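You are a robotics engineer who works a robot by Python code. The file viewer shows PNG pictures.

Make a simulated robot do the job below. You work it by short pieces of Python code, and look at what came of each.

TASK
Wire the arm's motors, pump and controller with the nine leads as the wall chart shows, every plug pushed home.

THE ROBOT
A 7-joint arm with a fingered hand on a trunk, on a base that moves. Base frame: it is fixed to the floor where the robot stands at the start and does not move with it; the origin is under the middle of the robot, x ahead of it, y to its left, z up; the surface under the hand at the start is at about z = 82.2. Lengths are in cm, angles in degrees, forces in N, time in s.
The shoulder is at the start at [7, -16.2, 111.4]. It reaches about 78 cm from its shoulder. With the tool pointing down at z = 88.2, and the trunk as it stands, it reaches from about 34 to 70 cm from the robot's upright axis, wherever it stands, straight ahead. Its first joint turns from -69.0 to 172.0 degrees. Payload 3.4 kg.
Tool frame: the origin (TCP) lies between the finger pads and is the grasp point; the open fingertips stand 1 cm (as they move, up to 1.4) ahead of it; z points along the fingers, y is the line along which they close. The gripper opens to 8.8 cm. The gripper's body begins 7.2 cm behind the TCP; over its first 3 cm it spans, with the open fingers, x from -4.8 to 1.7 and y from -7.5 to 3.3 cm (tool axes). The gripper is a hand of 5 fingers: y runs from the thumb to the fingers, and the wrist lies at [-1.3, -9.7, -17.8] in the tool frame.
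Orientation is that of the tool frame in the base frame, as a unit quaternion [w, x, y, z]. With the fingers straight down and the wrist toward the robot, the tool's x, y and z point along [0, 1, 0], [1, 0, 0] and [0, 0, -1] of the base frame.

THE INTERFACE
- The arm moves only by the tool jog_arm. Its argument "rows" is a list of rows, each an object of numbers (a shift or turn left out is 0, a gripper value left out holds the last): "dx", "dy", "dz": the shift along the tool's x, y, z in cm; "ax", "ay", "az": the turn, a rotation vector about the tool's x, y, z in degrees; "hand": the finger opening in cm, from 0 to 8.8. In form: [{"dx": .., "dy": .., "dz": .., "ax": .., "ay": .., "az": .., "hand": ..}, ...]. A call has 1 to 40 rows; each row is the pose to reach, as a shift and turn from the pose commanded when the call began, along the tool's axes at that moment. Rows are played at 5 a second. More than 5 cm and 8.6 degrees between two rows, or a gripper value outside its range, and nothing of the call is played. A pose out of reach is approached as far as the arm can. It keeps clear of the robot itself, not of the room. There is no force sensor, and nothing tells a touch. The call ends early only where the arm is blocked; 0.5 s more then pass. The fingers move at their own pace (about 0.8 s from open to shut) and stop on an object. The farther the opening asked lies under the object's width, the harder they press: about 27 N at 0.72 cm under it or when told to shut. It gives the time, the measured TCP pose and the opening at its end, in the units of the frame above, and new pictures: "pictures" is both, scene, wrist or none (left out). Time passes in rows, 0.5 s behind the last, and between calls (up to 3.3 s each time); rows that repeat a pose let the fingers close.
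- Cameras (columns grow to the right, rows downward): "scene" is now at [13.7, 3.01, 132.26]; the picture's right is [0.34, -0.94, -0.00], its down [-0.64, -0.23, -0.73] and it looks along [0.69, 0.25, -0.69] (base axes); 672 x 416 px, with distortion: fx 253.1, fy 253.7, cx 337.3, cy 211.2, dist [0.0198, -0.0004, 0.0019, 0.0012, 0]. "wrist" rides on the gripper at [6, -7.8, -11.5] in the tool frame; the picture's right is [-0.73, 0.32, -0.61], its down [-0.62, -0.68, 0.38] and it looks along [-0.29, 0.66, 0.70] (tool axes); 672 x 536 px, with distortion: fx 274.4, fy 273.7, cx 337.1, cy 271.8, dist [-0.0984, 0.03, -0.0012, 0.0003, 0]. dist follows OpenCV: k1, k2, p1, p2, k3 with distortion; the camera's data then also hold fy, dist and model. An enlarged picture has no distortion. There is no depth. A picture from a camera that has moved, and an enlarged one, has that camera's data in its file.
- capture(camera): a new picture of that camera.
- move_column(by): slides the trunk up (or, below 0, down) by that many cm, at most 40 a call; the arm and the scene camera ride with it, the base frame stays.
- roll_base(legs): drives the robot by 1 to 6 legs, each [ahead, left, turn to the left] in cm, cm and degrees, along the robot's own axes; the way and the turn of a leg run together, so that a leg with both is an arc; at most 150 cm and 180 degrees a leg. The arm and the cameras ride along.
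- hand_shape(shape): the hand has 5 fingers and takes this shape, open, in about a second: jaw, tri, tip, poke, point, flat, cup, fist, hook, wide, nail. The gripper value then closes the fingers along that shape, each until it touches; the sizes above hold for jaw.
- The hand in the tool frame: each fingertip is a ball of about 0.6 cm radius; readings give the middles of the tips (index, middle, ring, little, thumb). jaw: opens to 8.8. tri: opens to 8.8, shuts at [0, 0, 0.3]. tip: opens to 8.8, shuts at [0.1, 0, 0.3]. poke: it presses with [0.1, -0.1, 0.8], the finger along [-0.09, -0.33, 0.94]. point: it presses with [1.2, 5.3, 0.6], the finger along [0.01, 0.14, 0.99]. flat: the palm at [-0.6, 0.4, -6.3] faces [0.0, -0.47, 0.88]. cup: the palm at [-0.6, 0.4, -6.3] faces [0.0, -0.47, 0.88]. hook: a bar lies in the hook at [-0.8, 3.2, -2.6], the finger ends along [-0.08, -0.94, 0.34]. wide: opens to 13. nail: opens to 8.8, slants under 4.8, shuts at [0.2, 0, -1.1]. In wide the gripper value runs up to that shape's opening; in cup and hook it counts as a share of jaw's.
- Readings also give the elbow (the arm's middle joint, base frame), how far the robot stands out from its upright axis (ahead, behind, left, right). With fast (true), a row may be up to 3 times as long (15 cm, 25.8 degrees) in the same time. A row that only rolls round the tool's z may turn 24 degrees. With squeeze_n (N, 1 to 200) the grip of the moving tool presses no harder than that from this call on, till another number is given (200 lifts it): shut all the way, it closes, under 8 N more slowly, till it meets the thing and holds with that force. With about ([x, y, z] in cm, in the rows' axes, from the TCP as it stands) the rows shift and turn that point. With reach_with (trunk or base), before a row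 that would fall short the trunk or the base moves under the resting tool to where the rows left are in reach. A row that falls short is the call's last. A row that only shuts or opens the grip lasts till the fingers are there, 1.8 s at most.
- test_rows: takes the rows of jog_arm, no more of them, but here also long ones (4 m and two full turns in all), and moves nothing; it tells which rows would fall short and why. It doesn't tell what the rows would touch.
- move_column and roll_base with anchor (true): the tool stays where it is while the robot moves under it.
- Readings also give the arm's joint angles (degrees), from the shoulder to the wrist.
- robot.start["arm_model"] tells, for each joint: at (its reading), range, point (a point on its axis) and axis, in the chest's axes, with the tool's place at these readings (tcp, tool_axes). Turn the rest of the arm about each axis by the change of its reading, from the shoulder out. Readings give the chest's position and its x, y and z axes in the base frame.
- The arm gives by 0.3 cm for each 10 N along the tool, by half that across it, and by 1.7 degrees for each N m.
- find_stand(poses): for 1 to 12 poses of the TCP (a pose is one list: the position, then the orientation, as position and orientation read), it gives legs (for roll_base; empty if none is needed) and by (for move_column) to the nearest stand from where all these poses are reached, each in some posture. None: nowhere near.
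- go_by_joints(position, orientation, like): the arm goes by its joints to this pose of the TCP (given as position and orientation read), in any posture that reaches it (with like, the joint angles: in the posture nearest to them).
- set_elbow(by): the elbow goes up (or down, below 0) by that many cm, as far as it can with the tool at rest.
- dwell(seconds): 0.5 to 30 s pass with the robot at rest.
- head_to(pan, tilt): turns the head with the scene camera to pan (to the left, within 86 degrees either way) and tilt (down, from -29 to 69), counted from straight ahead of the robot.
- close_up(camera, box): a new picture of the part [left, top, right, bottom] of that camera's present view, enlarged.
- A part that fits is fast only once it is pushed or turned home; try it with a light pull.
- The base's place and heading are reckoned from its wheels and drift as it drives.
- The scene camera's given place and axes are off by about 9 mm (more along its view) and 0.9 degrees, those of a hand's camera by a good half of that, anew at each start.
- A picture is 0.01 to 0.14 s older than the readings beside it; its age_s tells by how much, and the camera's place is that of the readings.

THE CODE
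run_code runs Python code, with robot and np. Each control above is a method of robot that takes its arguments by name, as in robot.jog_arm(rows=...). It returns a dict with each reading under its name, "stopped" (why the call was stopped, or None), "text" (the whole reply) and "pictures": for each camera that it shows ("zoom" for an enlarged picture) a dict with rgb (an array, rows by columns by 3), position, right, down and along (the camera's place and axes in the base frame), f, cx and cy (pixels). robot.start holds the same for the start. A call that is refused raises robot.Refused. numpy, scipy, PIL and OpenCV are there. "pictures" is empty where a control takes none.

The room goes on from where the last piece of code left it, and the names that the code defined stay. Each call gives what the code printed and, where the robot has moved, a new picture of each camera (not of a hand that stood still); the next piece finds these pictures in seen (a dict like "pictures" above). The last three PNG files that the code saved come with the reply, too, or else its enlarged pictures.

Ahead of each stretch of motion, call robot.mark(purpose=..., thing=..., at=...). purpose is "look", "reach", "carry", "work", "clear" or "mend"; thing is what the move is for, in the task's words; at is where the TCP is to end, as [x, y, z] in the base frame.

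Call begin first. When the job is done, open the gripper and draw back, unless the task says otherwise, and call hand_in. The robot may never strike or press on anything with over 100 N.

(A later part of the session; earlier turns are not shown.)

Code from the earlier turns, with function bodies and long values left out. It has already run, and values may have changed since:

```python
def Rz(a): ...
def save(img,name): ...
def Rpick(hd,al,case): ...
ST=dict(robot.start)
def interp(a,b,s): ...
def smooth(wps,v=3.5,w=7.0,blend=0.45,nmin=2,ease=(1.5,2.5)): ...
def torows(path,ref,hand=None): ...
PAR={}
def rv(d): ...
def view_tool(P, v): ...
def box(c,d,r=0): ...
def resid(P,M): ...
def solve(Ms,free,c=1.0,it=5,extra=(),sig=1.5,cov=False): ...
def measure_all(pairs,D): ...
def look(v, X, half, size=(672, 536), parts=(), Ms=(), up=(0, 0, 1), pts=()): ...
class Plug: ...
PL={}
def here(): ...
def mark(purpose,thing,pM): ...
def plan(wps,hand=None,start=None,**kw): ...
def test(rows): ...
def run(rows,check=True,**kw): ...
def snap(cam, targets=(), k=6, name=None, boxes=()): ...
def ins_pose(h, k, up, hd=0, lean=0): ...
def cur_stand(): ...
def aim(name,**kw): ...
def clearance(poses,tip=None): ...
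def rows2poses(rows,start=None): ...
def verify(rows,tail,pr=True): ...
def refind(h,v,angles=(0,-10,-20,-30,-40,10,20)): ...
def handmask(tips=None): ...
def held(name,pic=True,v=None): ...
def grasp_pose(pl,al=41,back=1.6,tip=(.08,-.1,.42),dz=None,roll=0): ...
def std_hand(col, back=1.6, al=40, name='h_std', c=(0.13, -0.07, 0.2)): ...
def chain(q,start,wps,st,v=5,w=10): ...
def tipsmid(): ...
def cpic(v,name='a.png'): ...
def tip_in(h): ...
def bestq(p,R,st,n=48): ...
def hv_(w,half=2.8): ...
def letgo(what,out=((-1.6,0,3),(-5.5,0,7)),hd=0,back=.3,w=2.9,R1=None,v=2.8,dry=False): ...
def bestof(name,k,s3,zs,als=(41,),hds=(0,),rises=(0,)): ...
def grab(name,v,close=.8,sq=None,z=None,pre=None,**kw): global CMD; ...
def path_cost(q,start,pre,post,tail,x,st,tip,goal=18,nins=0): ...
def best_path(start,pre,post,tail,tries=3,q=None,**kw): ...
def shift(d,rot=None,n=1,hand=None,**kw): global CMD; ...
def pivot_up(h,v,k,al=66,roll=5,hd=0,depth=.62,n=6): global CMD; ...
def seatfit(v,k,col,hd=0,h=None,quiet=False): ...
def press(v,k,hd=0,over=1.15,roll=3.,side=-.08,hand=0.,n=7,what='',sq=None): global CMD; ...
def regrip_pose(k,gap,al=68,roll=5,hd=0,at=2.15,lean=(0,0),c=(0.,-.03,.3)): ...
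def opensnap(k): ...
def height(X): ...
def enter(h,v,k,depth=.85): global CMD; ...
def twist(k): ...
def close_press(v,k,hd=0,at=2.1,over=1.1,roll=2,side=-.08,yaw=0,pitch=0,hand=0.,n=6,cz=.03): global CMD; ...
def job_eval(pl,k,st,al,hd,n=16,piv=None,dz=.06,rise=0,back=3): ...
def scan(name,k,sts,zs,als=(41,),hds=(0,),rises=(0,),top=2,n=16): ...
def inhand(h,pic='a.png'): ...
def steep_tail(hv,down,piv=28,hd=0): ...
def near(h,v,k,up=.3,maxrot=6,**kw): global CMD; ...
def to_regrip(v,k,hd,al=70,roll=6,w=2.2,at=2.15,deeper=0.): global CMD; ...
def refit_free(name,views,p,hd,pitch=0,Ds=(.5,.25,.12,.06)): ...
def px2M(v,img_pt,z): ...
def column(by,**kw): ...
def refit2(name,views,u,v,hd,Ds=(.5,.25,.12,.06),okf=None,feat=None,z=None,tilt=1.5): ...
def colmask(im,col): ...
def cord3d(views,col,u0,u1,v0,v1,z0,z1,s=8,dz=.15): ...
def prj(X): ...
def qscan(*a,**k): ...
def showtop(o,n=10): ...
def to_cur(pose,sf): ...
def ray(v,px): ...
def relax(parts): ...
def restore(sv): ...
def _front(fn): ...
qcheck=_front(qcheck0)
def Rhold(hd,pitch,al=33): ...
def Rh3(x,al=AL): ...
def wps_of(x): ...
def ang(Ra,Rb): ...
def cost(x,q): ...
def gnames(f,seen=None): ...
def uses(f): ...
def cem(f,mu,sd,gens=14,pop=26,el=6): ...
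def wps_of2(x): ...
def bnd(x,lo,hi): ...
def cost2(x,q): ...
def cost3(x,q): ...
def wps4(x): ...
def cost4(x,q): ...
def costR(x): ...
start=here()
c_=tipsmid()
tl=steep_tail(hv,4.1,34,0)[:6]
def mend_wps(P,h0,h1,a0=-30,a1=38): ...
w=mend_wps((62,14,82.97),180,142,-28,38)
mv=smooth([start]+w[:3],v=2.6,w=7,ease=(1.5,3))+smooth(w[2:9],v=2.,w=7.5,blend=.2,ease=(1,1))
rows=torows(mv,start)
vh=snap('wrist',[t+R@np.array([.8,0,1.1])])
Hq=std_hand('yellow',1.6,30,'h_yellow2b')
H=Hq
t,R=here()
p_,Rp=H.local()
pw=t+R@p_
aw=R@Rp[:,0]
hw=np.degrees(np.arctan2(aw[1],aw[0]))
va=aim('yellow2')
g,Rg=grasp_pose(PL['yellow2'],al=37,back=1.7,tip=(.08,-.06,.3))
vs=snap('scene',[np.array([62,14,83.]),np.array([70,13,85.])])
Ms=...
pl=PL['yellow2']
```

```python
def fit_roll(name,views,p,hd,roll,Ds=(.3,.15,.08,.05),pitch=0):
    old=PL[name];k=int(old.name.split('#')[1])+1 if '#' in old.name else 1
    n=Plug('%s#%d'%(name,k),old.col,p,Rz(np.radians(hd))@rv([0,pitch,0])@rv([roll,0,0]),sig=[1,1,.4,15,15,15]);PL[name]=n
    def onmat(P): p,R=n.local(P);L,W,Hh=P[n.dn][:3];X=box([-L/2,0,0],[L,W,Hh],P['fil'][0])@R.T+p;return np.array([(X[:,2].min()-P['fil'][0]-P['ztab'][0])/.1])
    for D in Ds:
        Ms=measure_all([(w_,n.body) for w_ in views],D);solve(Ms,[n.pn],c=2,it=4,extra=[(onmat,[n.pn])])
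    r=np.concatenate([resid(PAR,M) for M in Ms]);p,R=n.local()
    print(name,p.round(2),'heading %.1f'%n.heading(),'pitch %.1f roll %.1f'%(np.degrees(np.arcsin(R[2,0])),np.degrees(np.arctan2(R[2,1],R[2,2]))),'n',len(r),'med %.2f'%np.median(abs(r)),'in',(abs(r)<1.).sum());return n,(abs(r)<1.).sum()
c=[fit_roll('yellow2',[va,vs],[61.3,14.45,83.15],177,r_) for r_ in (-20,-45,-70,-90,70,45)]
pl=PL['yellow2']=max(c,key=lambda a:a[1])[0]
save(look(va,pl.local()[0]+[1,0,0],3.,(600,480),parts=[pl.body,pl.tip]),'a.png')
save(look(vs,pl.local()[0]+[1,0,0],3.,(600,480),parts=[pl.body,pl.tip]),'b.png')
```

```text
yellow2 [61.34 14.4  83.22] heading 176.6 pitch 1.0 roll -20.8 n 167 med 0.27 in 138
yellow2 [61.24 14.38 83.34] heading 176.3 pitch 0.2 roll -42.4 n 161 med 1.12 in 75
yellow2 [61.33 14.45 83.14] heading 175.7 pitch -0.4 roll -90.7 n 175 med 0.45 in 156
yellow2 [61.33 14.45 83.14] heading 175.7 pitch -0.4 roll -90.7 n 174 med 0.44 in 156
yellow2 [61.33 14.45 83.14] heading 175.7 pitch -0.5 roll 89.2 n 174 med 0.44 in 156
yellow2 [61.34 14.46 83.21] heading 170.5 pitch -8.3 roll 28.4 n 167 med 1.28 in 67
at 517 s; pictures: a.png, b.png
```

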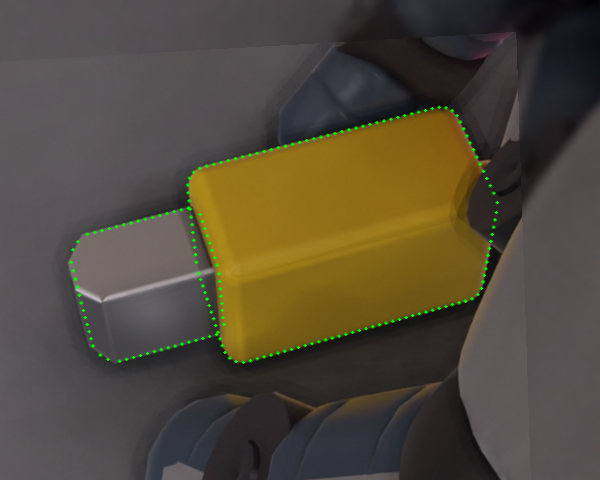

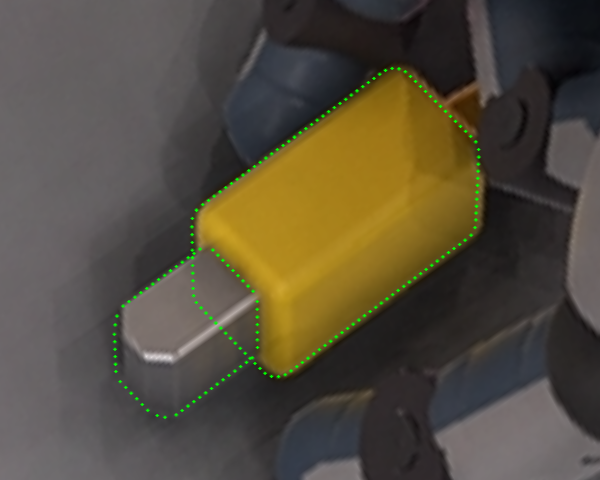

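```python
q=np.array(ST['joint angles']);start=here();st=cur_stand();print(ST['fingertips'])
for h_ in (155,165,175):
  for al in (24,30,36):
    pl=Plug('y_try','yellow',[61.3,13,82.91],Rz(np.radians(h_)));g,Rg=grasp_pose(pl,al=al,back=1.7,tip=(.08,-.06,.3))
    Hn=std_hand('yellow',1.7,al,'h_nom');hv=ins_pose(Hn,'ELBOW',1.6,0,lean=1);tl=steep_tail(hv,4.1,70-al,0)[:6]
    Q,m,ix,ps=chain(q,start,[(g+[0,0,1],Rg),(g,Rg),(g+[0,0,4],Rg),(hv[0]+[-3,0,1.6],hv[1]),hv]+tl,st,4,8);print(h_,al,m.min().round(),Q[ix[1]].round(),Q[ix[4]].round())
```

```text
[[0.09, 1.88, 0.44], [-0.7, -0.19, -3.99], [-2.12, -0.55, -4.73], [-3.13, -0.71, -5.28], [0.02, -2.02, 0.28]]
155 24 21.0 [ 40.  28. -75.  74.  71. -28.   7.] [ 44.  16. -87.  75. -31. -53.  26.]
155 30 23.0 [ 38.  27. -71.  69.  87. -30.  -8.] [ 45.  18. -86.  77. -23. -51.  24.]
155 36 25.0 [ 36.  25. -66.  63.  99. -34. -20.] [ 47.  19. -85.  78. -15. -48.  21.]
165 24 22.0 [ 41.  25. -73.  67.  88. -35. -17.] [ 44.  16. -87.  75. -31. -53.  26.]
165 30 23.0 [ 40.  23. -68.  60.  98. -40. -27.] [ 45.  17. -85.  77. -23. -50.  23.]
165 36 25.0 [ 39.  20. -64.  52. 106. -46. -36.] [ 46.  19. -83.  78. -15. -48.  20.]
175 24 22.0 [ 43.  20. -70.  58.  96. -44. -35.] [ 43.  16. -85.  75. -32. -52.  24.]
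175 30 24.0 [ 43.  17. -66.  49. 103. -50. -42.] [ 44.  17. -83.  77. -24. -50.  21.]
175 36 22.0 [ 44.  13. -63.  37. 109. -58. -50.] [ 45.  19. -82.  78. -15. -48.  18.]
at 517 s; pictures: none, as the robot has not moved
```

```python
pl=PL['yellow2'];p_,Rp=pl.local();h_=pl.heading();Rg=Rpick(h_-2,31,'A');n_=Rpick(h_,31,'A')[:,1]
s=view_tool(PAR,va);it=np.array([.05,1.88,.35]);piv=p_-Rp[:,0]*1.45-n_*.69;piv[2]=82.21
def at_(x,z): return (piv-n_*x+[0,0,z]-Rg@it,Rg)
print((s[0]+s[1]@it).round(2),(at_(-2.45,1.45)[0]+Rg@it).round(2))
mv=smooth([s,at_(-2.5,1.45)],v=1.,w=7.5,ease=(1,1))+[at_(*a) for a in ((-2.05,1.5),(-1.65,1.85),(-1.25,2.1),(-.85,2.25),(-.4,2.3))]
rows=torows(mv,s);print(len(rows),test(rows))
mark('mend','yellow lead plug for ELBOW',mv[-1][0]);run(rows);CMD=mv[-1]
t,R=here();va=snap('wrist',[piv+[0,-.5,.7]]);va['mask']=[];vs=snap('scene',[piv])
c=[fit_roll('yellow2',[va,vs],p_-n_*d_+[0,0,dz_],h_,r_,Ds=(.6,.3,.15,.08)) for r_,d_,dz_ in ((0,1.6,-.2),(90,1.4,0))]
pl=PL['yellow2']=max(c,key=lambda a:a[1])[0]
save(look(va,pl.local()[0]+[1,0,0],3.,(600,480),parts=[pl.body,pl.tip]),'a.png')
save(look(vs,pl.local()[0]+[1,0,0],3.,(600,480),parts=[pl.body,pl.tip]),'b.png')
```

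```text
[63.22 15.6  83.07] [62.91 16.09 83.66]
11 every row is in reach
t 519.5 M [62.721 12.077 84.85 ] w 2.62 q [42.1, 22.5, -66.8, 59.1, 100.9, -48.7, -34.4] chest z 131.42 tips [-0.01, 2.01, 0.36] [-0.04, -2.13, 0.26]
yellow2 [61.41 12.96 83.3 ] heading -178.6 pitch -1.0 roll -19.2 n 95 med 0.66 in 66
yellow2 [61.42 13.34 83.17] heading -179.4 pitch -2.4 roll 61.3 n 180 med 0.62 in 121
at 520 s; pictures: scene, wrist, a.png, b.png
```

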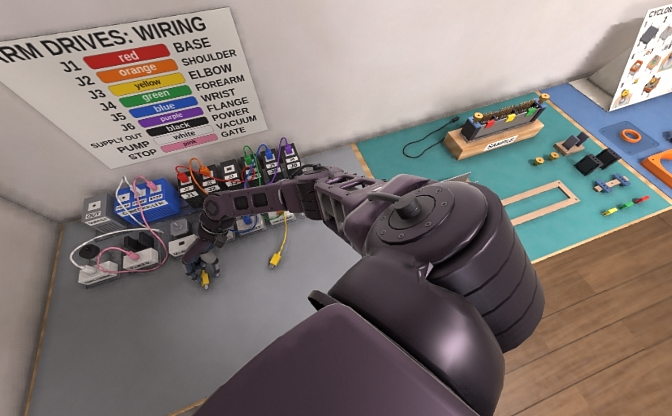

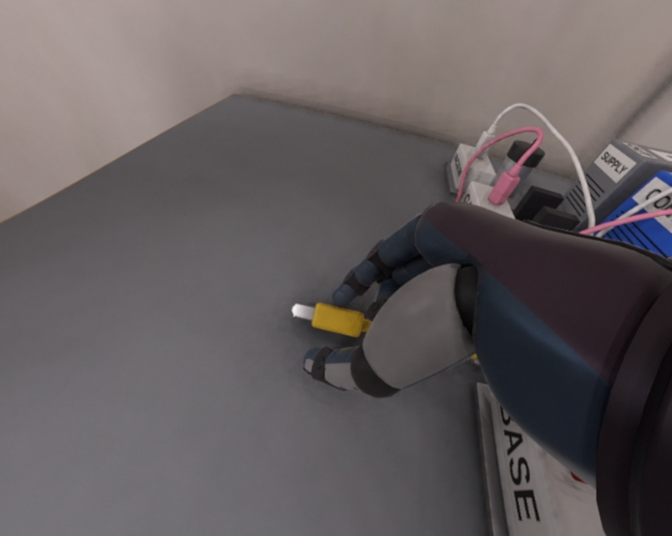

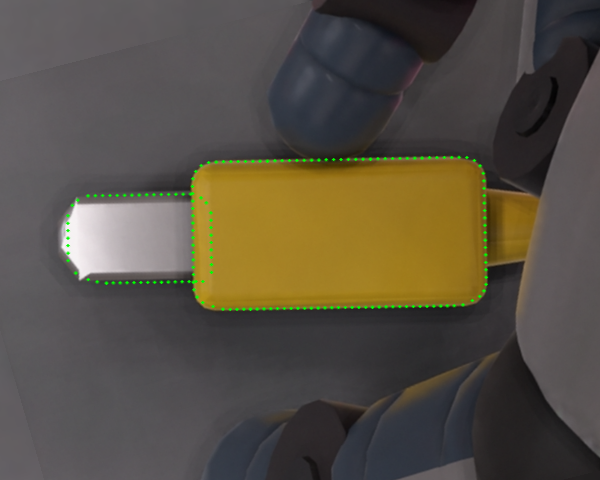

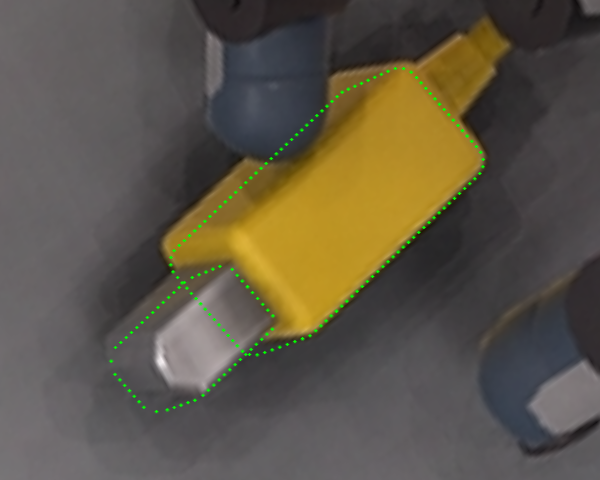

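```python
mv=[at_(.05,2.25),at_(.55,2.2)]
run(torows(mv,CMD),check=False);CMD=mv[-1]
t,R=here();va=snap('wrist',[piv+[0,-1,.7]]);va['mask']=[];vs=snap('scene',[piv])
c=[fit_roll('yellow2',[va,vs],[61.4,v_,82.92],180,r_,Ds=(.6,.3,.15,.08)) for r_,v_ in ((0,12.5),(0,12.),(50,12.6))]
pl=PL['yellow2']=max(c,key=lambda a:a[1])[0]
save(look(va,pl.local()[0]+[1,0,0],3.,(600,480),parts=[pl.body,pl.tip]),'a.png')
save(look(vs,pl.local()[0]+[1,0,0],3.,(600,480),parts=[pl.body,pl.tip]),'b.png')
```

```text
t 520.3 M [62.751 11.22  84.85 ] w 2.62 q [41.3, 24.1, -66.6, 61.2, 100.8, -48.5, -34.2] chest z 131.3 tips [-0.01, 2.01, 0.36] [-0.04, -2.13, 0.26]
yellow2 [61.47 12.67 83.16] heading -174.2 pitch -0.1 roll -29.3 n 130 med 0.36 in 80
yellow2 [61.45 12.04 83.65] heading -178.9 pitch 14.2 roll -16.0 n 46 med 1.16 in 17
yellow2 [61.47 12.58 83.06] heading -173.5 pitch 0.9 roll 53.1 n 110 med 0.43 in 79
at 520 s; pictures: scene, wrist, a.png, b.png
```

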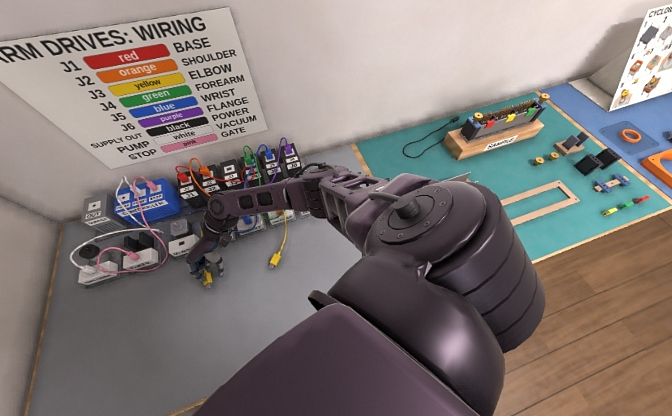

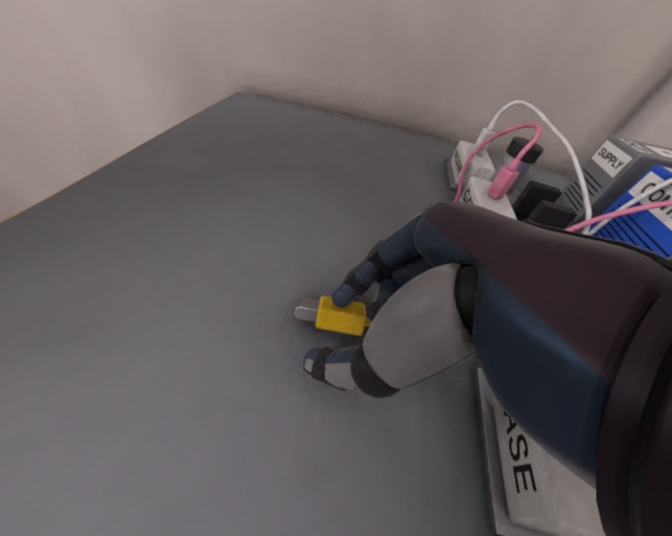

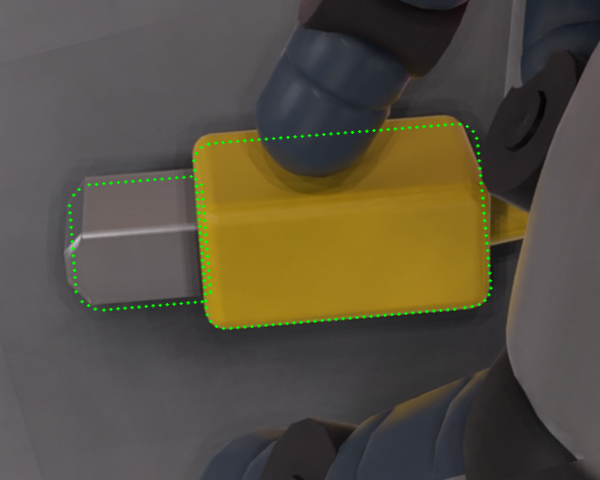

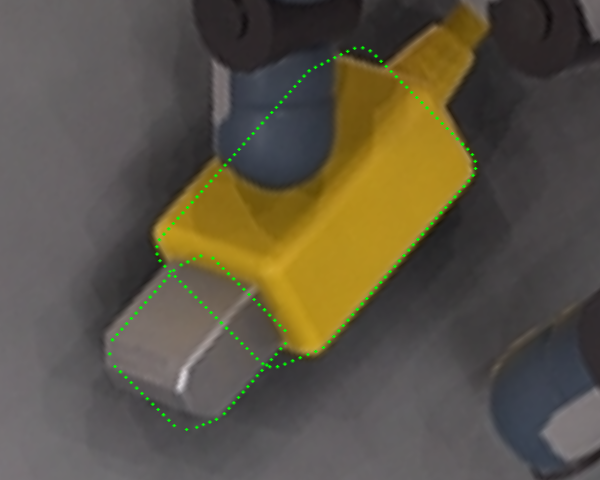

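```python
c=[fit_roll('yellow2',[va,vs],[61.45,12.65,z_],186,r_,Ds=(.3,.15,.08,.05)) for r_,z_ in ((25,83.2),(35,83.25),(15,83.1))]
pl=PL['yellow2']=max(c,key=lambda a:a[1])[0];p_,Rp=pl.local();print(Rp.round(2))
s=view_tool(PAR,va);ip=s[0]+s[1]@np.array(ST['fingertips'][0]);print(ip.round(2),(Rp.T@(ip-p_)).round(2),(s[0]+s[1]@np.array(ST['fingertips'][1])).round(2))
save(look(va,pl.local()[0]+[1,0,0],3.,(600,480),parts=[pl.body,pl.tip]),'a.png')
save(look(vs,pl.local()[0]+[3,0,0],6.,(700,600),parts=[pl.body,pl.tip]),'b.png')
```

```text
yellow2 [61.46 12.7  83.28] heading -174.4 pitch -0.5 roll 27.2 n 142 med 0.13 in 136
yellow2 [61.46 12.7  83.28] heading -174.4 pitch -0.5 roll 27.2 n 143 med 0.13 in 136
yellow2 [61.46 12.7  83.28] heading -174.4 pitch -0.5 roll 27.2 n 142 med 0.13 in 136
[[-1.    0.08 -0.05]
 [-0.1  -0.89  0.45]
 [-0.01  0.46  0.89]]
[62.74 13.25 84.5 ] [-1.33  0.17  1.27] [65.32 10.74 87.86]
at 520 s; pictures: a.png, b.png
```

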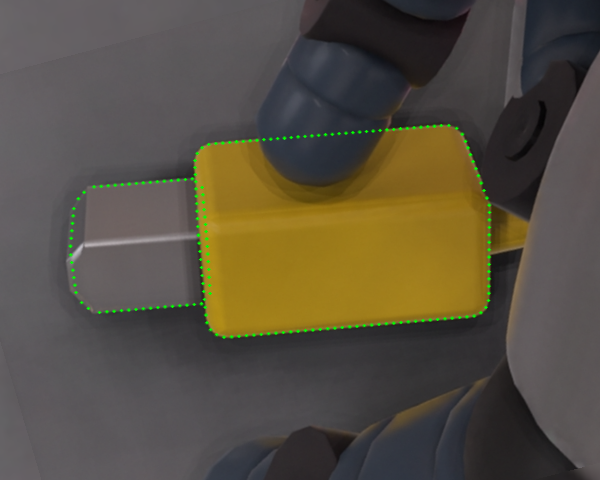

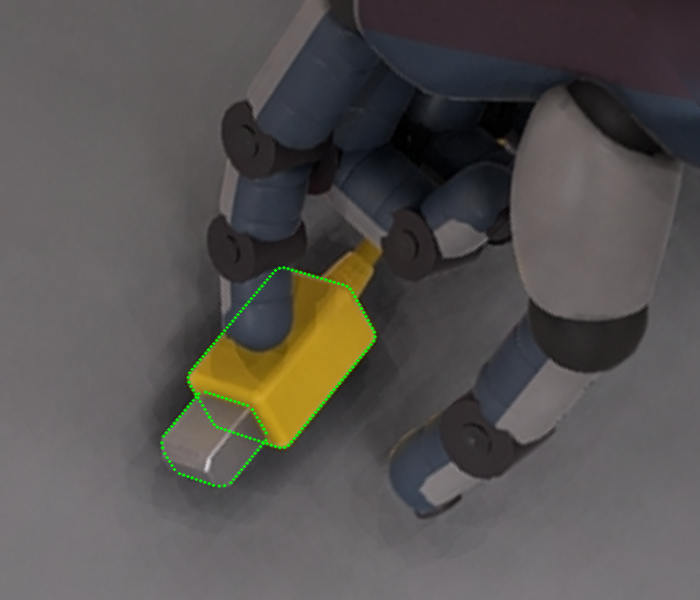

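```python
pv=p_+Rp@np.array([-1.35,-.82,-.6]);print(pv.round(2));Rg=CMD[1];it=np.array(ST['fingertips'][0]);nr=np.array([Rp[0,1],Rp[1,1],0]);nr/=np.linalg.norm(nr)
def tipto(x,z): P=pv+nr*x;P[2]=82.21+z;return (P-Rg@it,Rg)
print(((ip-pv)@nr).round(2),ip[2]-82.21)
mv=[tipto(.55,2.13),tipto(1.,1.93),tipto(1.,1.93),tipto(.6,2.5),tipto(-.4,2.6)]
run(torows(mv,s),check=False);CMD=mv[-1]
t,R=here();va=snap('wrist',[pv+[0,-1,.7]]);va['mask']=[];vs=snap('scene',[pv])
c=[fit_roll('yellow2',[va,vs],[61.45,v_,z_],186,r_,Ds=(.5,.25,.12,.06)) for r_,v_,z_ in ((0,12.3,82.92),(27,12.7,83.28),(90,13.9,83.12))]
pl=PL['yellow2']=max(c,key=lambda a:a[1])[0]
save(look(va,pl.local()[0]+[1,0,0],3.,(600,480),parts=[pl.body,pl.tip]),'a.png')
save(look(vs,pl.local()[0]+[1,0,0],3.,(600,480),parts=[pl.body,pl.tip]),'b.png')
```

```text
[62.77 13.29 82.39]
0.03 2.292119199596371
t 522.3 M [62.755 11.711 85.21 ] w 2.64 q [41.7, 23.8, -66.4, 61.2, 100.3, -48.8, -33.4] chest z 131.3 tips [-0.01, 2.01, 0.36] [-0.04, -2.13, 0.26]
yellow2 [61.54 12.59 83.09] heading -175.8 pitch -2.1 roll -13.4 n 54 med 0.69 in 36
yellow2 [61.49 12.96 83.12] heading -174.6 pitch -0.7 roll 17.1 n 95 med 0.40 in 60
yellow2 [61.54 13.47 83.14] heading -178.6 pitch -7.7 roll 87.2 n 69 med 0.33 in 49
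at 522 s; pictures: scene, wrist, a.png, b.png
```

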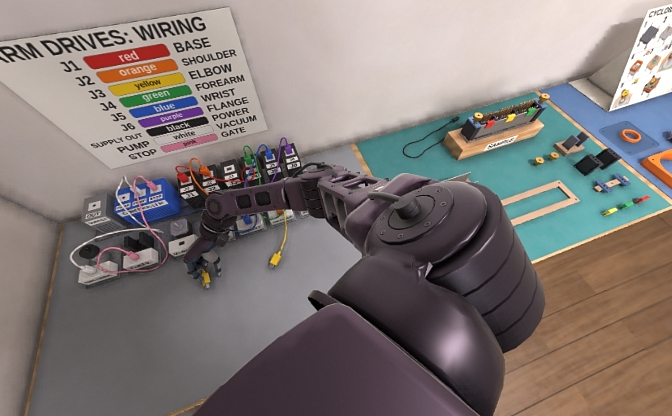

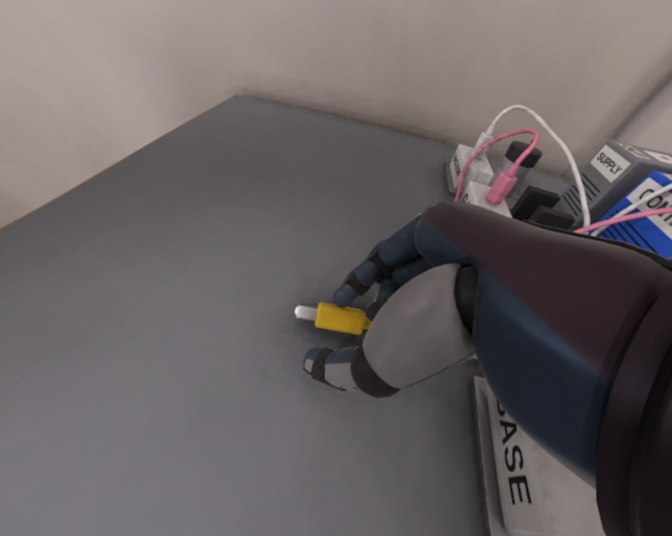

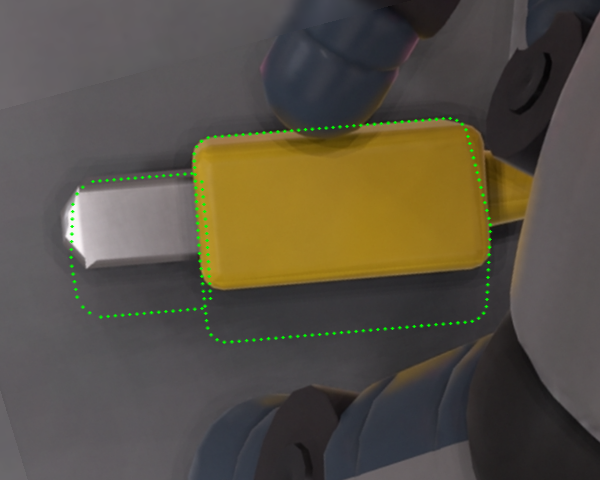

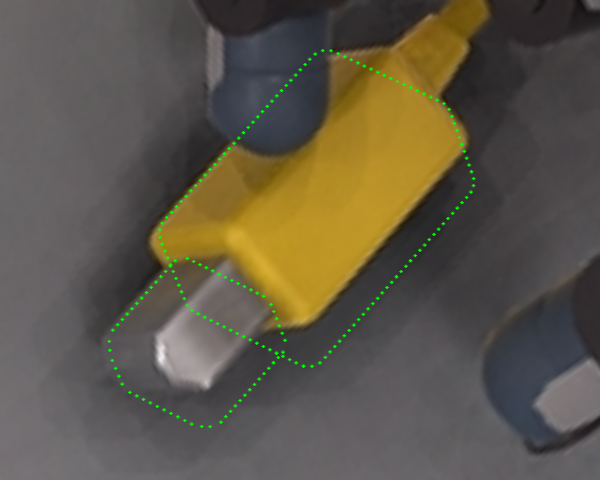

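```python
th=np.array(ST['fingertips'][4])
def thumbto(x,z): P=pv+nr*x;P[2]=82.21+z;return (P-Rg@th,Rg)
mv=[tipto(-1.4,2.5),tipto(-2.4,2.),thumbto(.95,1.5),thumbto(.55,1.55),thumbto(.15,1.9),thumbto(-.3,2.15),thumbto(-.8,2.25),thumbto(-1.3,2.25),thumbto(-.9,2.6),thumbto(-.3,2.7)]
run(torows(mv,CMD),check=False);CMD=mv[-1]
t,R=here();va=snap('wrist',[pv+[0,2,.7]]);va['mask']=[];vs=snap('scene',[pv+[0,2,.7]])
c=[fit_roll('yellow2',[va,vs],[61.45,v_,z_],h2,r_,Ds=(.5,.25,.12,.06)) for r_,v_,z_ in ((0,15.5,82.92),(0,16.2,82.92),(-30,15.3,83.28),(90,14.5,83.12)) for h2 in (178,168)]
pl=PL['yellow2']=max(c,key=lambda a:a[1])[0]
save(look(va,pl.local()[0]+[1,0,0],3.,(600,480),parts=[pl.body,pl.tip]),'a.png')
save(look(vs,pl.local()[0]+[1,0,0],3.,(600,480),parts=[pl.body,pl.tip]),'b.png')
```

```text
t 524.6 M [63.115 15.69  85.21 ] w 2.64 q [45.8, 15.5, -68.1, 49.4, 102.7, -49.3, -36.8] chest z 131.56 tips [-0.01, 2.01, 0.36] [-0.04, -2.13, 0.26]
yellow2 [61.43 15.11 83.14] heading -160.5 pitch -0.9 roll -24.4 n 15 med 0.54 in 11
yellow2 [61.72 14.94 83.34] heading 172.1 pitch 4.2 roll 21.4 n 22 med 0.81 in 13
yellow2 [61.68 15.63 83.6 ] heading -174.2 pitch 11.7 roll -10.1 n 23 med 0.88 in 13
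yellow2 [61.66 16.52 82.64] heading 128.9 pitch -59.9 roll -23.4 n 28 med 1.04 in 13
yellow2 [61.72 15.21 83.31] heading 172.8 pitch 3.5 roll -27.1 n 16 med 0.51 in 13
yellow2 [61.74 15.25 83.21] heading 171.5 pitch 1.0 roll -27.8 n 15 med 0.36 in 13
yellow2 [61.68 14.39 83.14] heading 175.9 pitch -0.1 roll 90.5 n 126 med 0.09 in 126
yellow2 [61.68 14.39 83.14] heading 175.8 pitch -0.1 roll 90.5 n 126 med 0.10 in 126
at 525 s; pictures: scene, wrist, a.png, b.png
```

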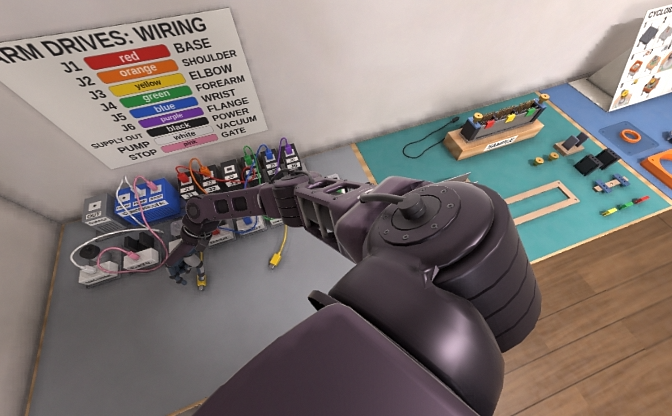

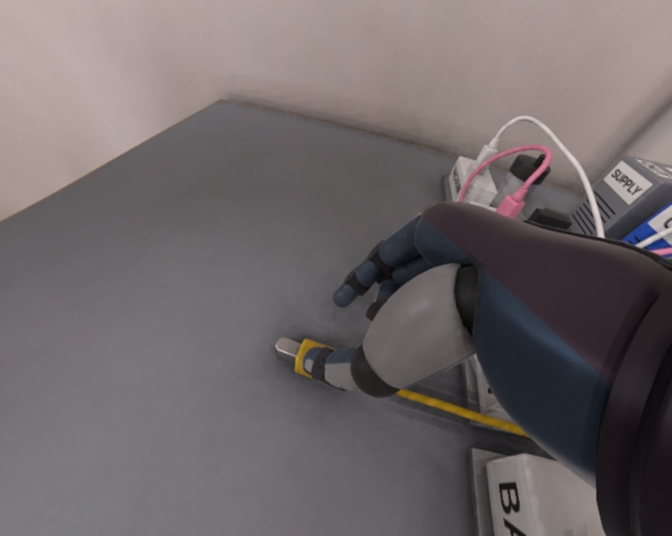

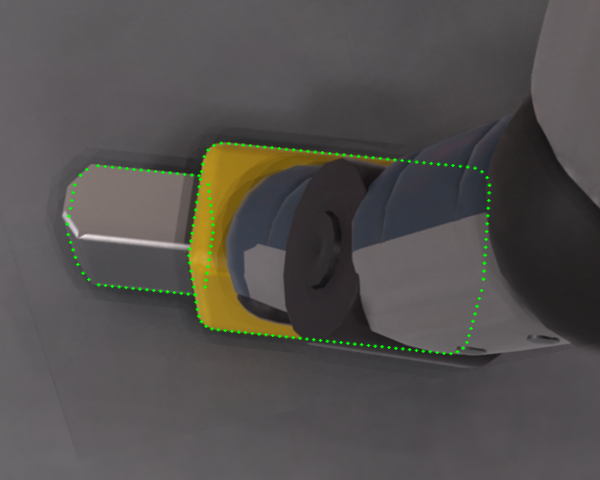

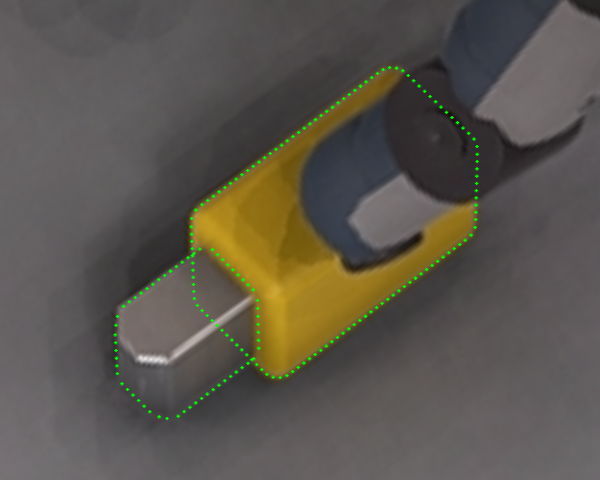

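```python
p_,Rp=pl.local();s=view_tool(PAR,va);nl=Rpick(pl.heading(),31,'A')[:,1];pvl=p_-Rp[:,0]*1.4+nl*.69
def thl(x,z): P=pvl+nl*x;P[2]=82.21+z;return (P-Rg@th,Rg)
print((((s[0]+s[1]@th)-pvl)@nl).round(2))
mv=[thl(*a) for a in ((-2.2,2.4),(-2.3,1.45),(-1.95,1.5),(-1.55,1.82),(-1.15,2.03),(-.65,2.15),(-.1,2.18),(.5,2.12),(1.1,2.0),(1.4,1.95),(1.1,2.55),(.2,2.7))]
run(torows(mv,s),check=False);CMD=mv[-1]
t,R=here();va=snap('wrist',[pvl+[0,1,.7]]);va['mask']=[];vs=snap('scene',[pvl+[0,1,.7]])
c=[fit_roll('yellow2',[va,vs],[61.7,v_,z_],h2,r_,Ds=(.5,.25,.12,.06)) for r_,v_,z_ in ((0,15.9,82.92),(0,16.5,82.92),(-40,15.5,83.28),(90,14.8,83.12)) for h2 in (176,168)]
pl=PL['yellow2']=max(c,key=lambda a:a[1])[0]
save(look(va,pl.local()[0]+[1,0,0],3.,(600,480),parts=[pl.body,pl.tip]),'a.png')
save(look(vs,pl.local()[0]+[1,0,0],3.,(600,480),parts=[pl.body,pl.tip]),'b.png')
```

```text
-1.41
t 527.7 M [63.284 17.165 85.02 ] w 2.52 q [46.9, 10.8, -66.1, 41.6, 102.9, -51.3, -40.3] chest z 131.56 tips [-0.01, 2.01, 0.36] [0.0, -2.01, 0.35]
yellow2 [62.   16.13 83.19] heading 160.5 pitch -0.4 roll -18.1 n 124 med 0.16 in 124
yellow2 [62.   16.13 83.19] heading 160.5 pitch -0.5 roll -18.1 n 122 med 0.15 in 122
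yellow2 [61.97 16.06 83.37] heading 162.5 pitch 5.0 roll -19.0 n 124 med 0.23 in 117
yellow2 [61.99 16.08 83.32] heading 161.5 pitch 2.5 roll -18.8 n 120 med 0.19 in 116
yellow2 [61.99 16.08 83.32] heading 161.6 pitch 2.7 roll -19.1 n 125 med 0.20 in 117
yellow2 [61.98 16.1  83.43] heading 162.5 pitch 6.0 roll -25.1 n 127 med 0.62 in 81
yellow2 [61.55 14.84 82.99] heading 162.0 pitch 4.1 roll 91.5 n 26 med 0.96 in 15
yellow2 [61.55 14.85 82.64] heading 152.1 pitch -10.4 roll 94.2 n 27 med 1.51 in 8
at 528 s; pictures: scene, wrist, a.png, b.png
```

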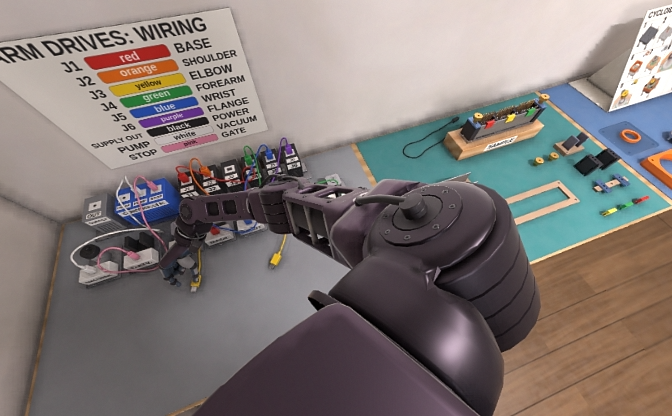

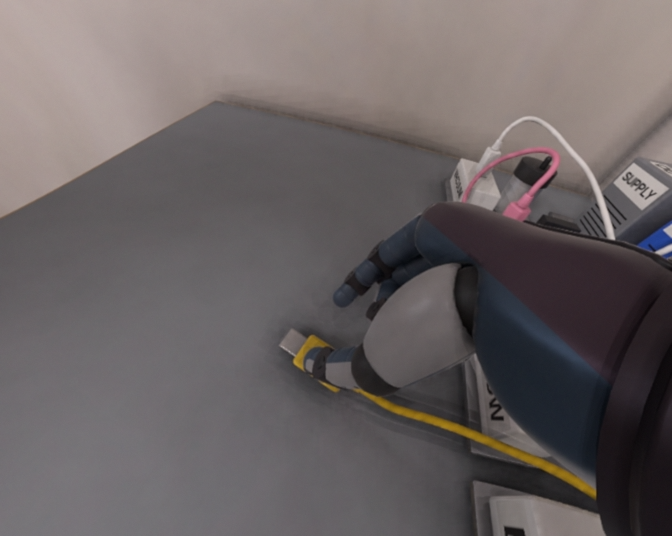

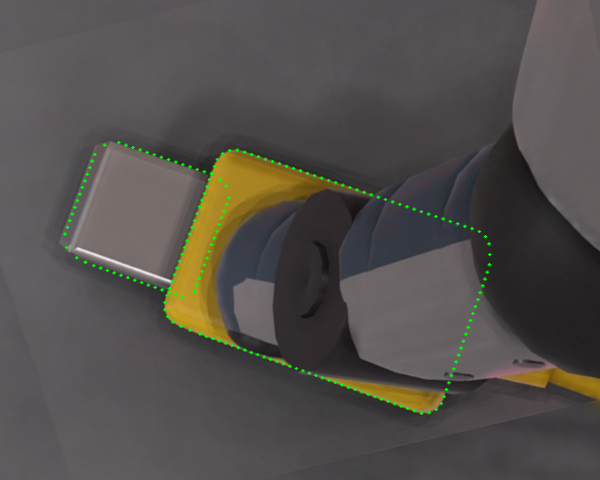

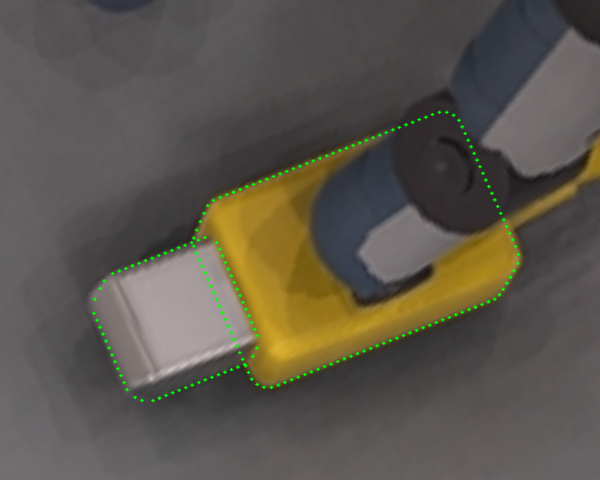

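```python
va=snap('wrist',[pvl+[0,1,.7]]);va['mask']=[];vs=snap('scene',[pvl+[0,1,.7]])
c=[fit_roll('yellow2',[va,vs],[62,16.13,z_],161,r_,Ds=(.5,.25,.12,.06)) for r_,z_ in ((0,82.92),(-18,83.2),(-35,83.28))]
pl=PL['yellow2']=max(c,key=lambda a:a[1])[0];p_,Rp=pl.local()
s=view_tool(PAR,va);tp=s[0]+s[1]@np.array(ST['fingertips'][4]);print(tp.round(2),(Rp.T@(tp-p_)).round(2),Rp.round(2))
save(look(vs,pl.local()[0]+[3,-1,0],6.,(700,560),parts=[pl.body,pl.tip]),'b.png')
```

```text
yellow2 [62.01 16.11 83.2 ] heading 160.5 pitch -0.4 roll -18.1 n 125 med 0.20 in 125
yellow2 [62.01 16.11 83.2 ] heading 160.5 pitch -0.4 roll -18.2 n 124 med 0.19 in 124
yellow2 [62.   16.1  83.38] heading 162.0 pitch 4.7 roll -25.2 n 123 med 0.59 in 77
[62.98 15.18 84.67] [-1.23  0.07  1.56] [[-0.94 -0.32 -0.11]
 [ 0.33 -0.9  -0.29]
 [-0.01 -0.31  0.95]]
at 528 s; pictures: b.png
```

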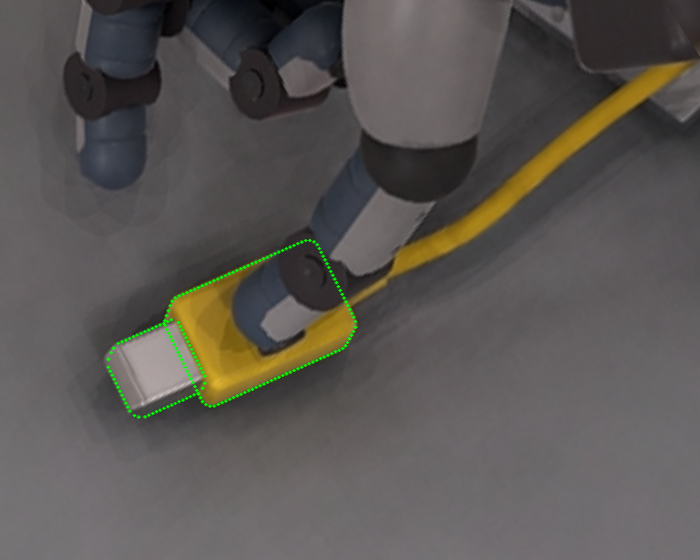

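```python
R1=Rpick(168,31,'A');tg=(tp+[0,0,.35]-R1@th,R1)
run(torows([tg],s),check=False);CMD=tg
va=snap('wrist',[pvl+[0,1,.7]]);va['mask']=[];vs=snap('scene',[pvl+[0,1,.7]])
c=[fit_roll('yellow2',[va,vs],[62,v_,z_],161,r_,Ds=(.5,.25,.12,.06)) for r_,v_,z_ in ((0,16.3,82.92),(-18,16.1,83.2),(-38,15.8,83.28))]
pl=PL['yellow2']=max(c,key=lambda a:a[1])[0];p_,Rp=pl.local()
s=view_tool(PAR,va);tp=s[0]+s[1]@np.array(ST['fingertips'][4]);print(tp.round(2),(Rp.T@(tp-p_)).round(2))
save(look(vs,pl.local()[0]+[2,-1,0],4.,(700,560),parts=[pl.body,pl.tip]),'b.png')
```

```text
t 528.5 M [63.516 17.24  85.33 ] w 2.52 q [45.5, 14.4, -67.3, 49.6, 99.7, -45.5, -30.5] chest z 131.56 tips [-0.01, 2.01, 0.36] [0.0, -2.01, 0.35]
yellow2 [62.02 16.14 83.16] heading 160.6 pitch -0.4 roll -18.2 n 124 med 0.22 in 124
yellow2 [62.02 16.13 83.17] heading 160.6 pitch -0.3 roll -18.3 n 124 med 0.22 in 124
yellow2 [62.01 16.17 83.22] heading 161.5 pitch 2.9 roll -24.0 n 124 med 0.37 in 99
[62.95 15.35 85.02] [-1.14 -0.17  1.89]
at 529 s; pictures: scene, wrist, b.png
```

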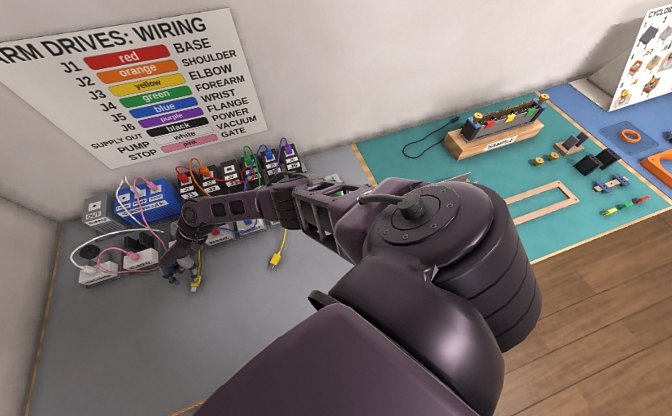

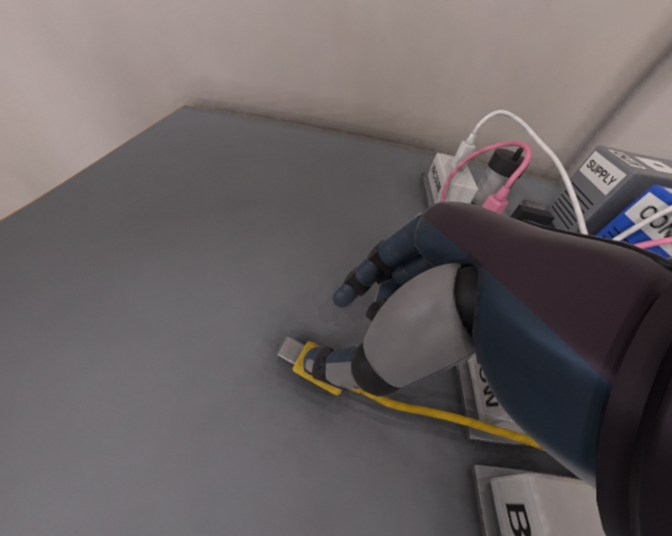

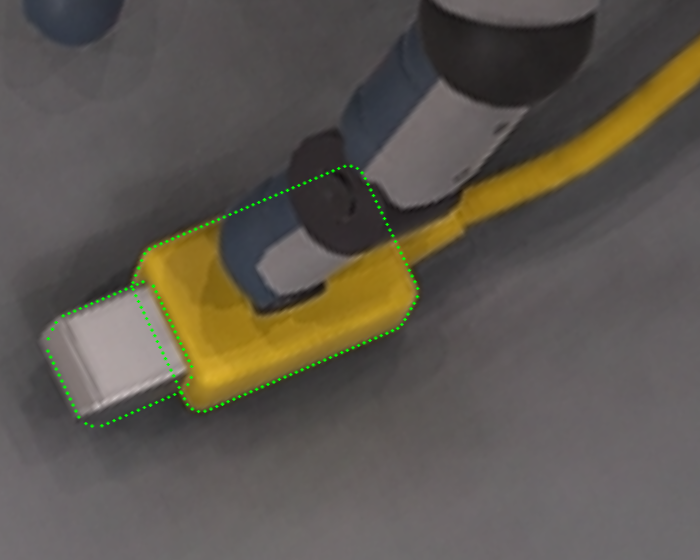

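```python
g,Rg=grasp_pose(pl,al=33,back=1.7,tip=(.08,-.04,.3),dz=.1,roll=-11);print(g,Rg[:,1].round(2),(g+Rg@th).round(2))
mv=smooth([s,(g+[0,0,1.7],Rg),(g,Rg)],v=1.2,w=7,blend=.35);rows=torows(mv,s);rows.append(dict(rows[-1]));rows.append(dict(rows[-1],hand=.7))
mark('mend','yellow lead plug for ELBOW',g);run(rows,squeeze_n=17);CMD=(g,Rg)
H,vh=held('yellow2');p_,Rp=H.local();print('fingers',Rp.T@(tipsmid()-p_))
```

```text
[63.845 15.495 83.485] [0.33 0.93 0.19] [63.06 13.6  82.84]
t 531.2 M [63.722 15.556 83.52 ] w 1.38 q [34.3, 18.1, -56.5, 54.0, 106.6, -37.5, -45.3] chest z 131.56 tips [0.03, 1.18, 0.29] [0.06, -1.48, 0.25]
in hand: pinch [ 0.137 -0.129  0.429] tip [ 2.504 -0.151  2.016] axis [ 0.831 -0.008  0.557] alpha 33.8 wide [-0.038 -0.998  0.043] sd [0.012 0.018 0.026 0.966 0.576 0.701]
w220_ n 54 med 0.08 in 1.00 vn [0. 0. 0. 0. 0. 0.]
fingers [-1.765  0.018  0.082]
at 531 s; pictures: scene, wrist, a.png
```

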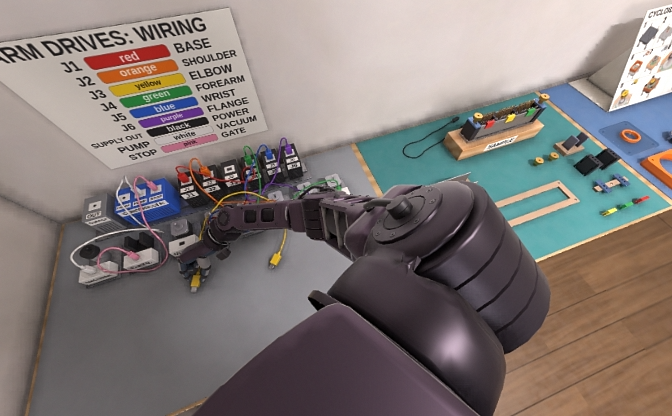

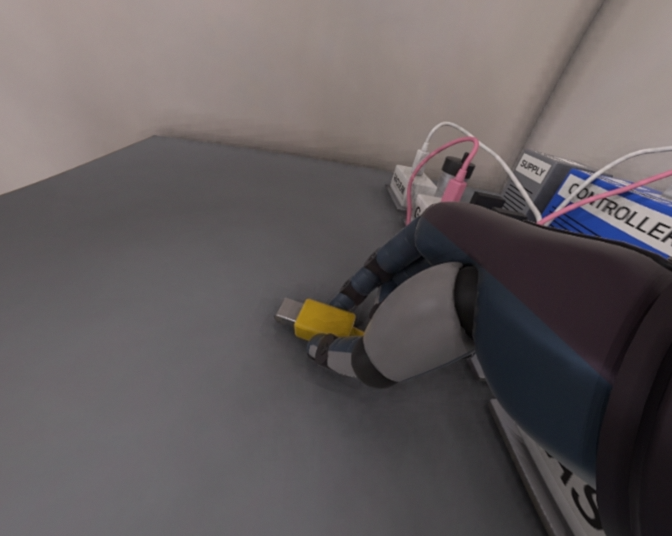

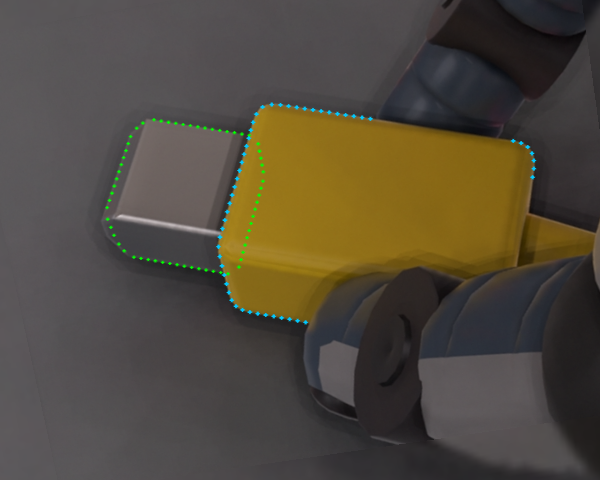

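```python
HD=0
hv=ins_pose(H,'ELBOW',1.5,HD,lean=2);tail=steep_tail(hv,4.1,35,HD)
t,R=here()
w=[(t+[-.3,.5,3.5],interp((t,R),hv,.1)[1]),(np.array([66,18.,90.5]),interp((t,R),hv,.7)[1]),(hv[0]+[-3,.4,1.3],hv[1]),hv]
rows=plan(w,v=3.,w=7.3);ok=verify(rows,tail);print(len(rows),clearance(rows2poses(rows),tip_in(H)).round(1))
if ok:
    mark('carry','yellow lead to ELBOW',hv[0]);run(rows);CMD=hv
    v=qcheck(H,'ELBOW');cpic(v)
```

```text
[ 35.  20. -60.  60. 102. -34. -39.]
   [ 41.  26. -71.  81.  52. -30.   6.]
   [ 38.  22. -68.  89.  20. -44.  16.]
   [ 38.  18. -71.  90.  -2. -54.  15.]
   [ 39.  15. -75.  82. -19. -55.  14.]
   [ 41.  16. -74.  73. -11. -42.  15.]
   [ 53.  27. -79.  91.  30. -42.  11.]
end [ 40.  16. -75.  77. -19. -50.  15.] margin 25.0 max step 10.0
every row is in reach
15 [-0.1  2.2  2.6  2.7  2.9  3.   3.2  3.5  3.7  4.   4.2  4.5  2.2  1.6  1.3]
t 534.6 M [73.869 17.137 90.38 ] w 1.52 q [41.5, 16.9, -76.8, 78.1, -18.8, -51.1, 16.8] chest z 131.41 tips [0.03, 1.18, 0.29] [0.19, -1.44, 0.17]
w221_ n 154 med 0.26 in 0.98 vn [ 0.072  0.082 -0.021  0.033  0.021 -0.03 ]
good 103 of 106 alpha 28.0 fingers at [-1.77 -0.    0.14] w 1.52
tip - ELBOW [-0.215 -0.051  1.51 ] lean (tip towards u,v) deg [-7.7  2.4] twist -2.2
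at 535 s; pictures: scene, wrist, a.png
```

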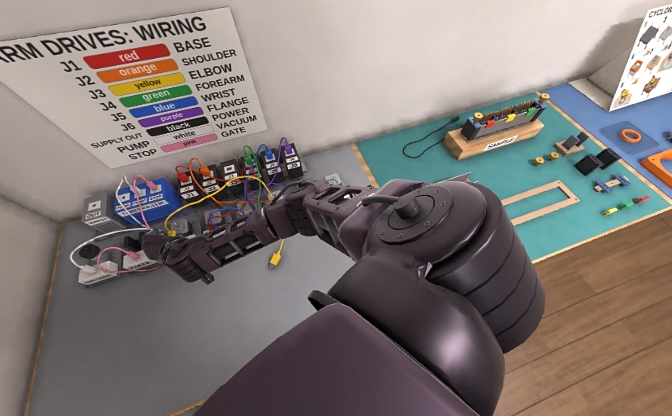

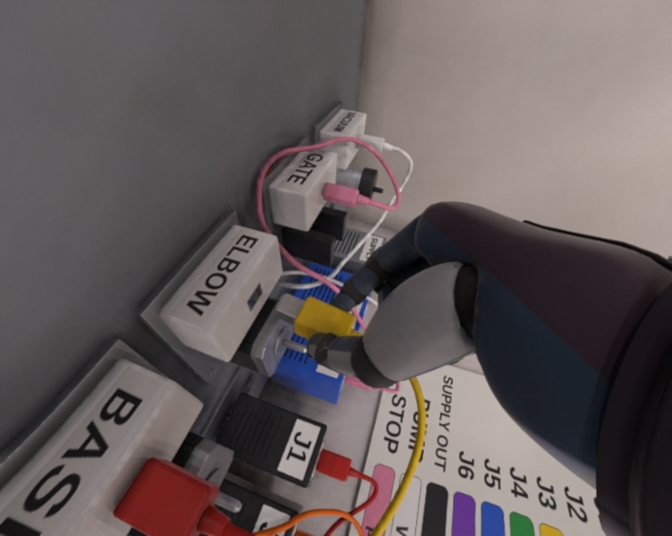

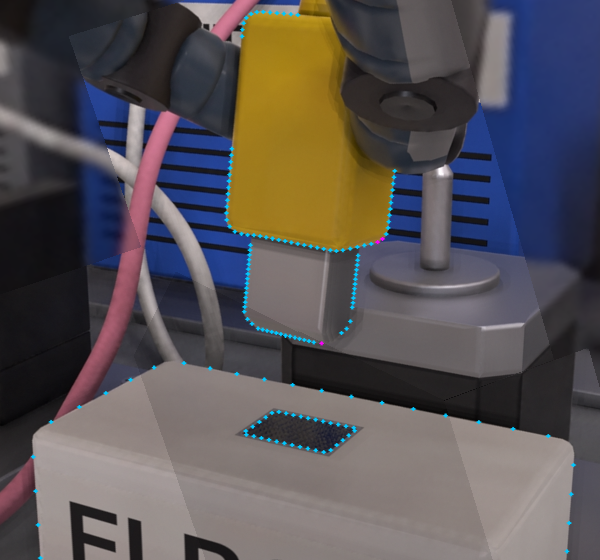

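```python
near(H,v,'ELBOW',up=.35,maxrot=8.4)
v=qcheck(H,'ELBOW');cpic(v)
```

```text
t 535.9 M [73.763 17.441 89.24 ] w 1.52 q [40.5, 14.6, -80.2, 73.1, -28.9, -50.9, 19.5] chest z 131.42 tips [0.03, 1.18, 0.29] [0.19, -1.44, 0.17]
w222_ n 139 med 0.40 in 0.96 vn [-0.023  0.08   0.081  0.043  0.032 -0.064]
good 100 of 108 alpha 27.3 fingers at [-1.77 -0.01  0.14] w 1.52
tip - ELBOW [-0.009  0.117  0.368] lean (tip towards u,v) deg [-0.7 -0.3] twist -1.2
at 536 s; pictures: scene, wrist, a.png
```

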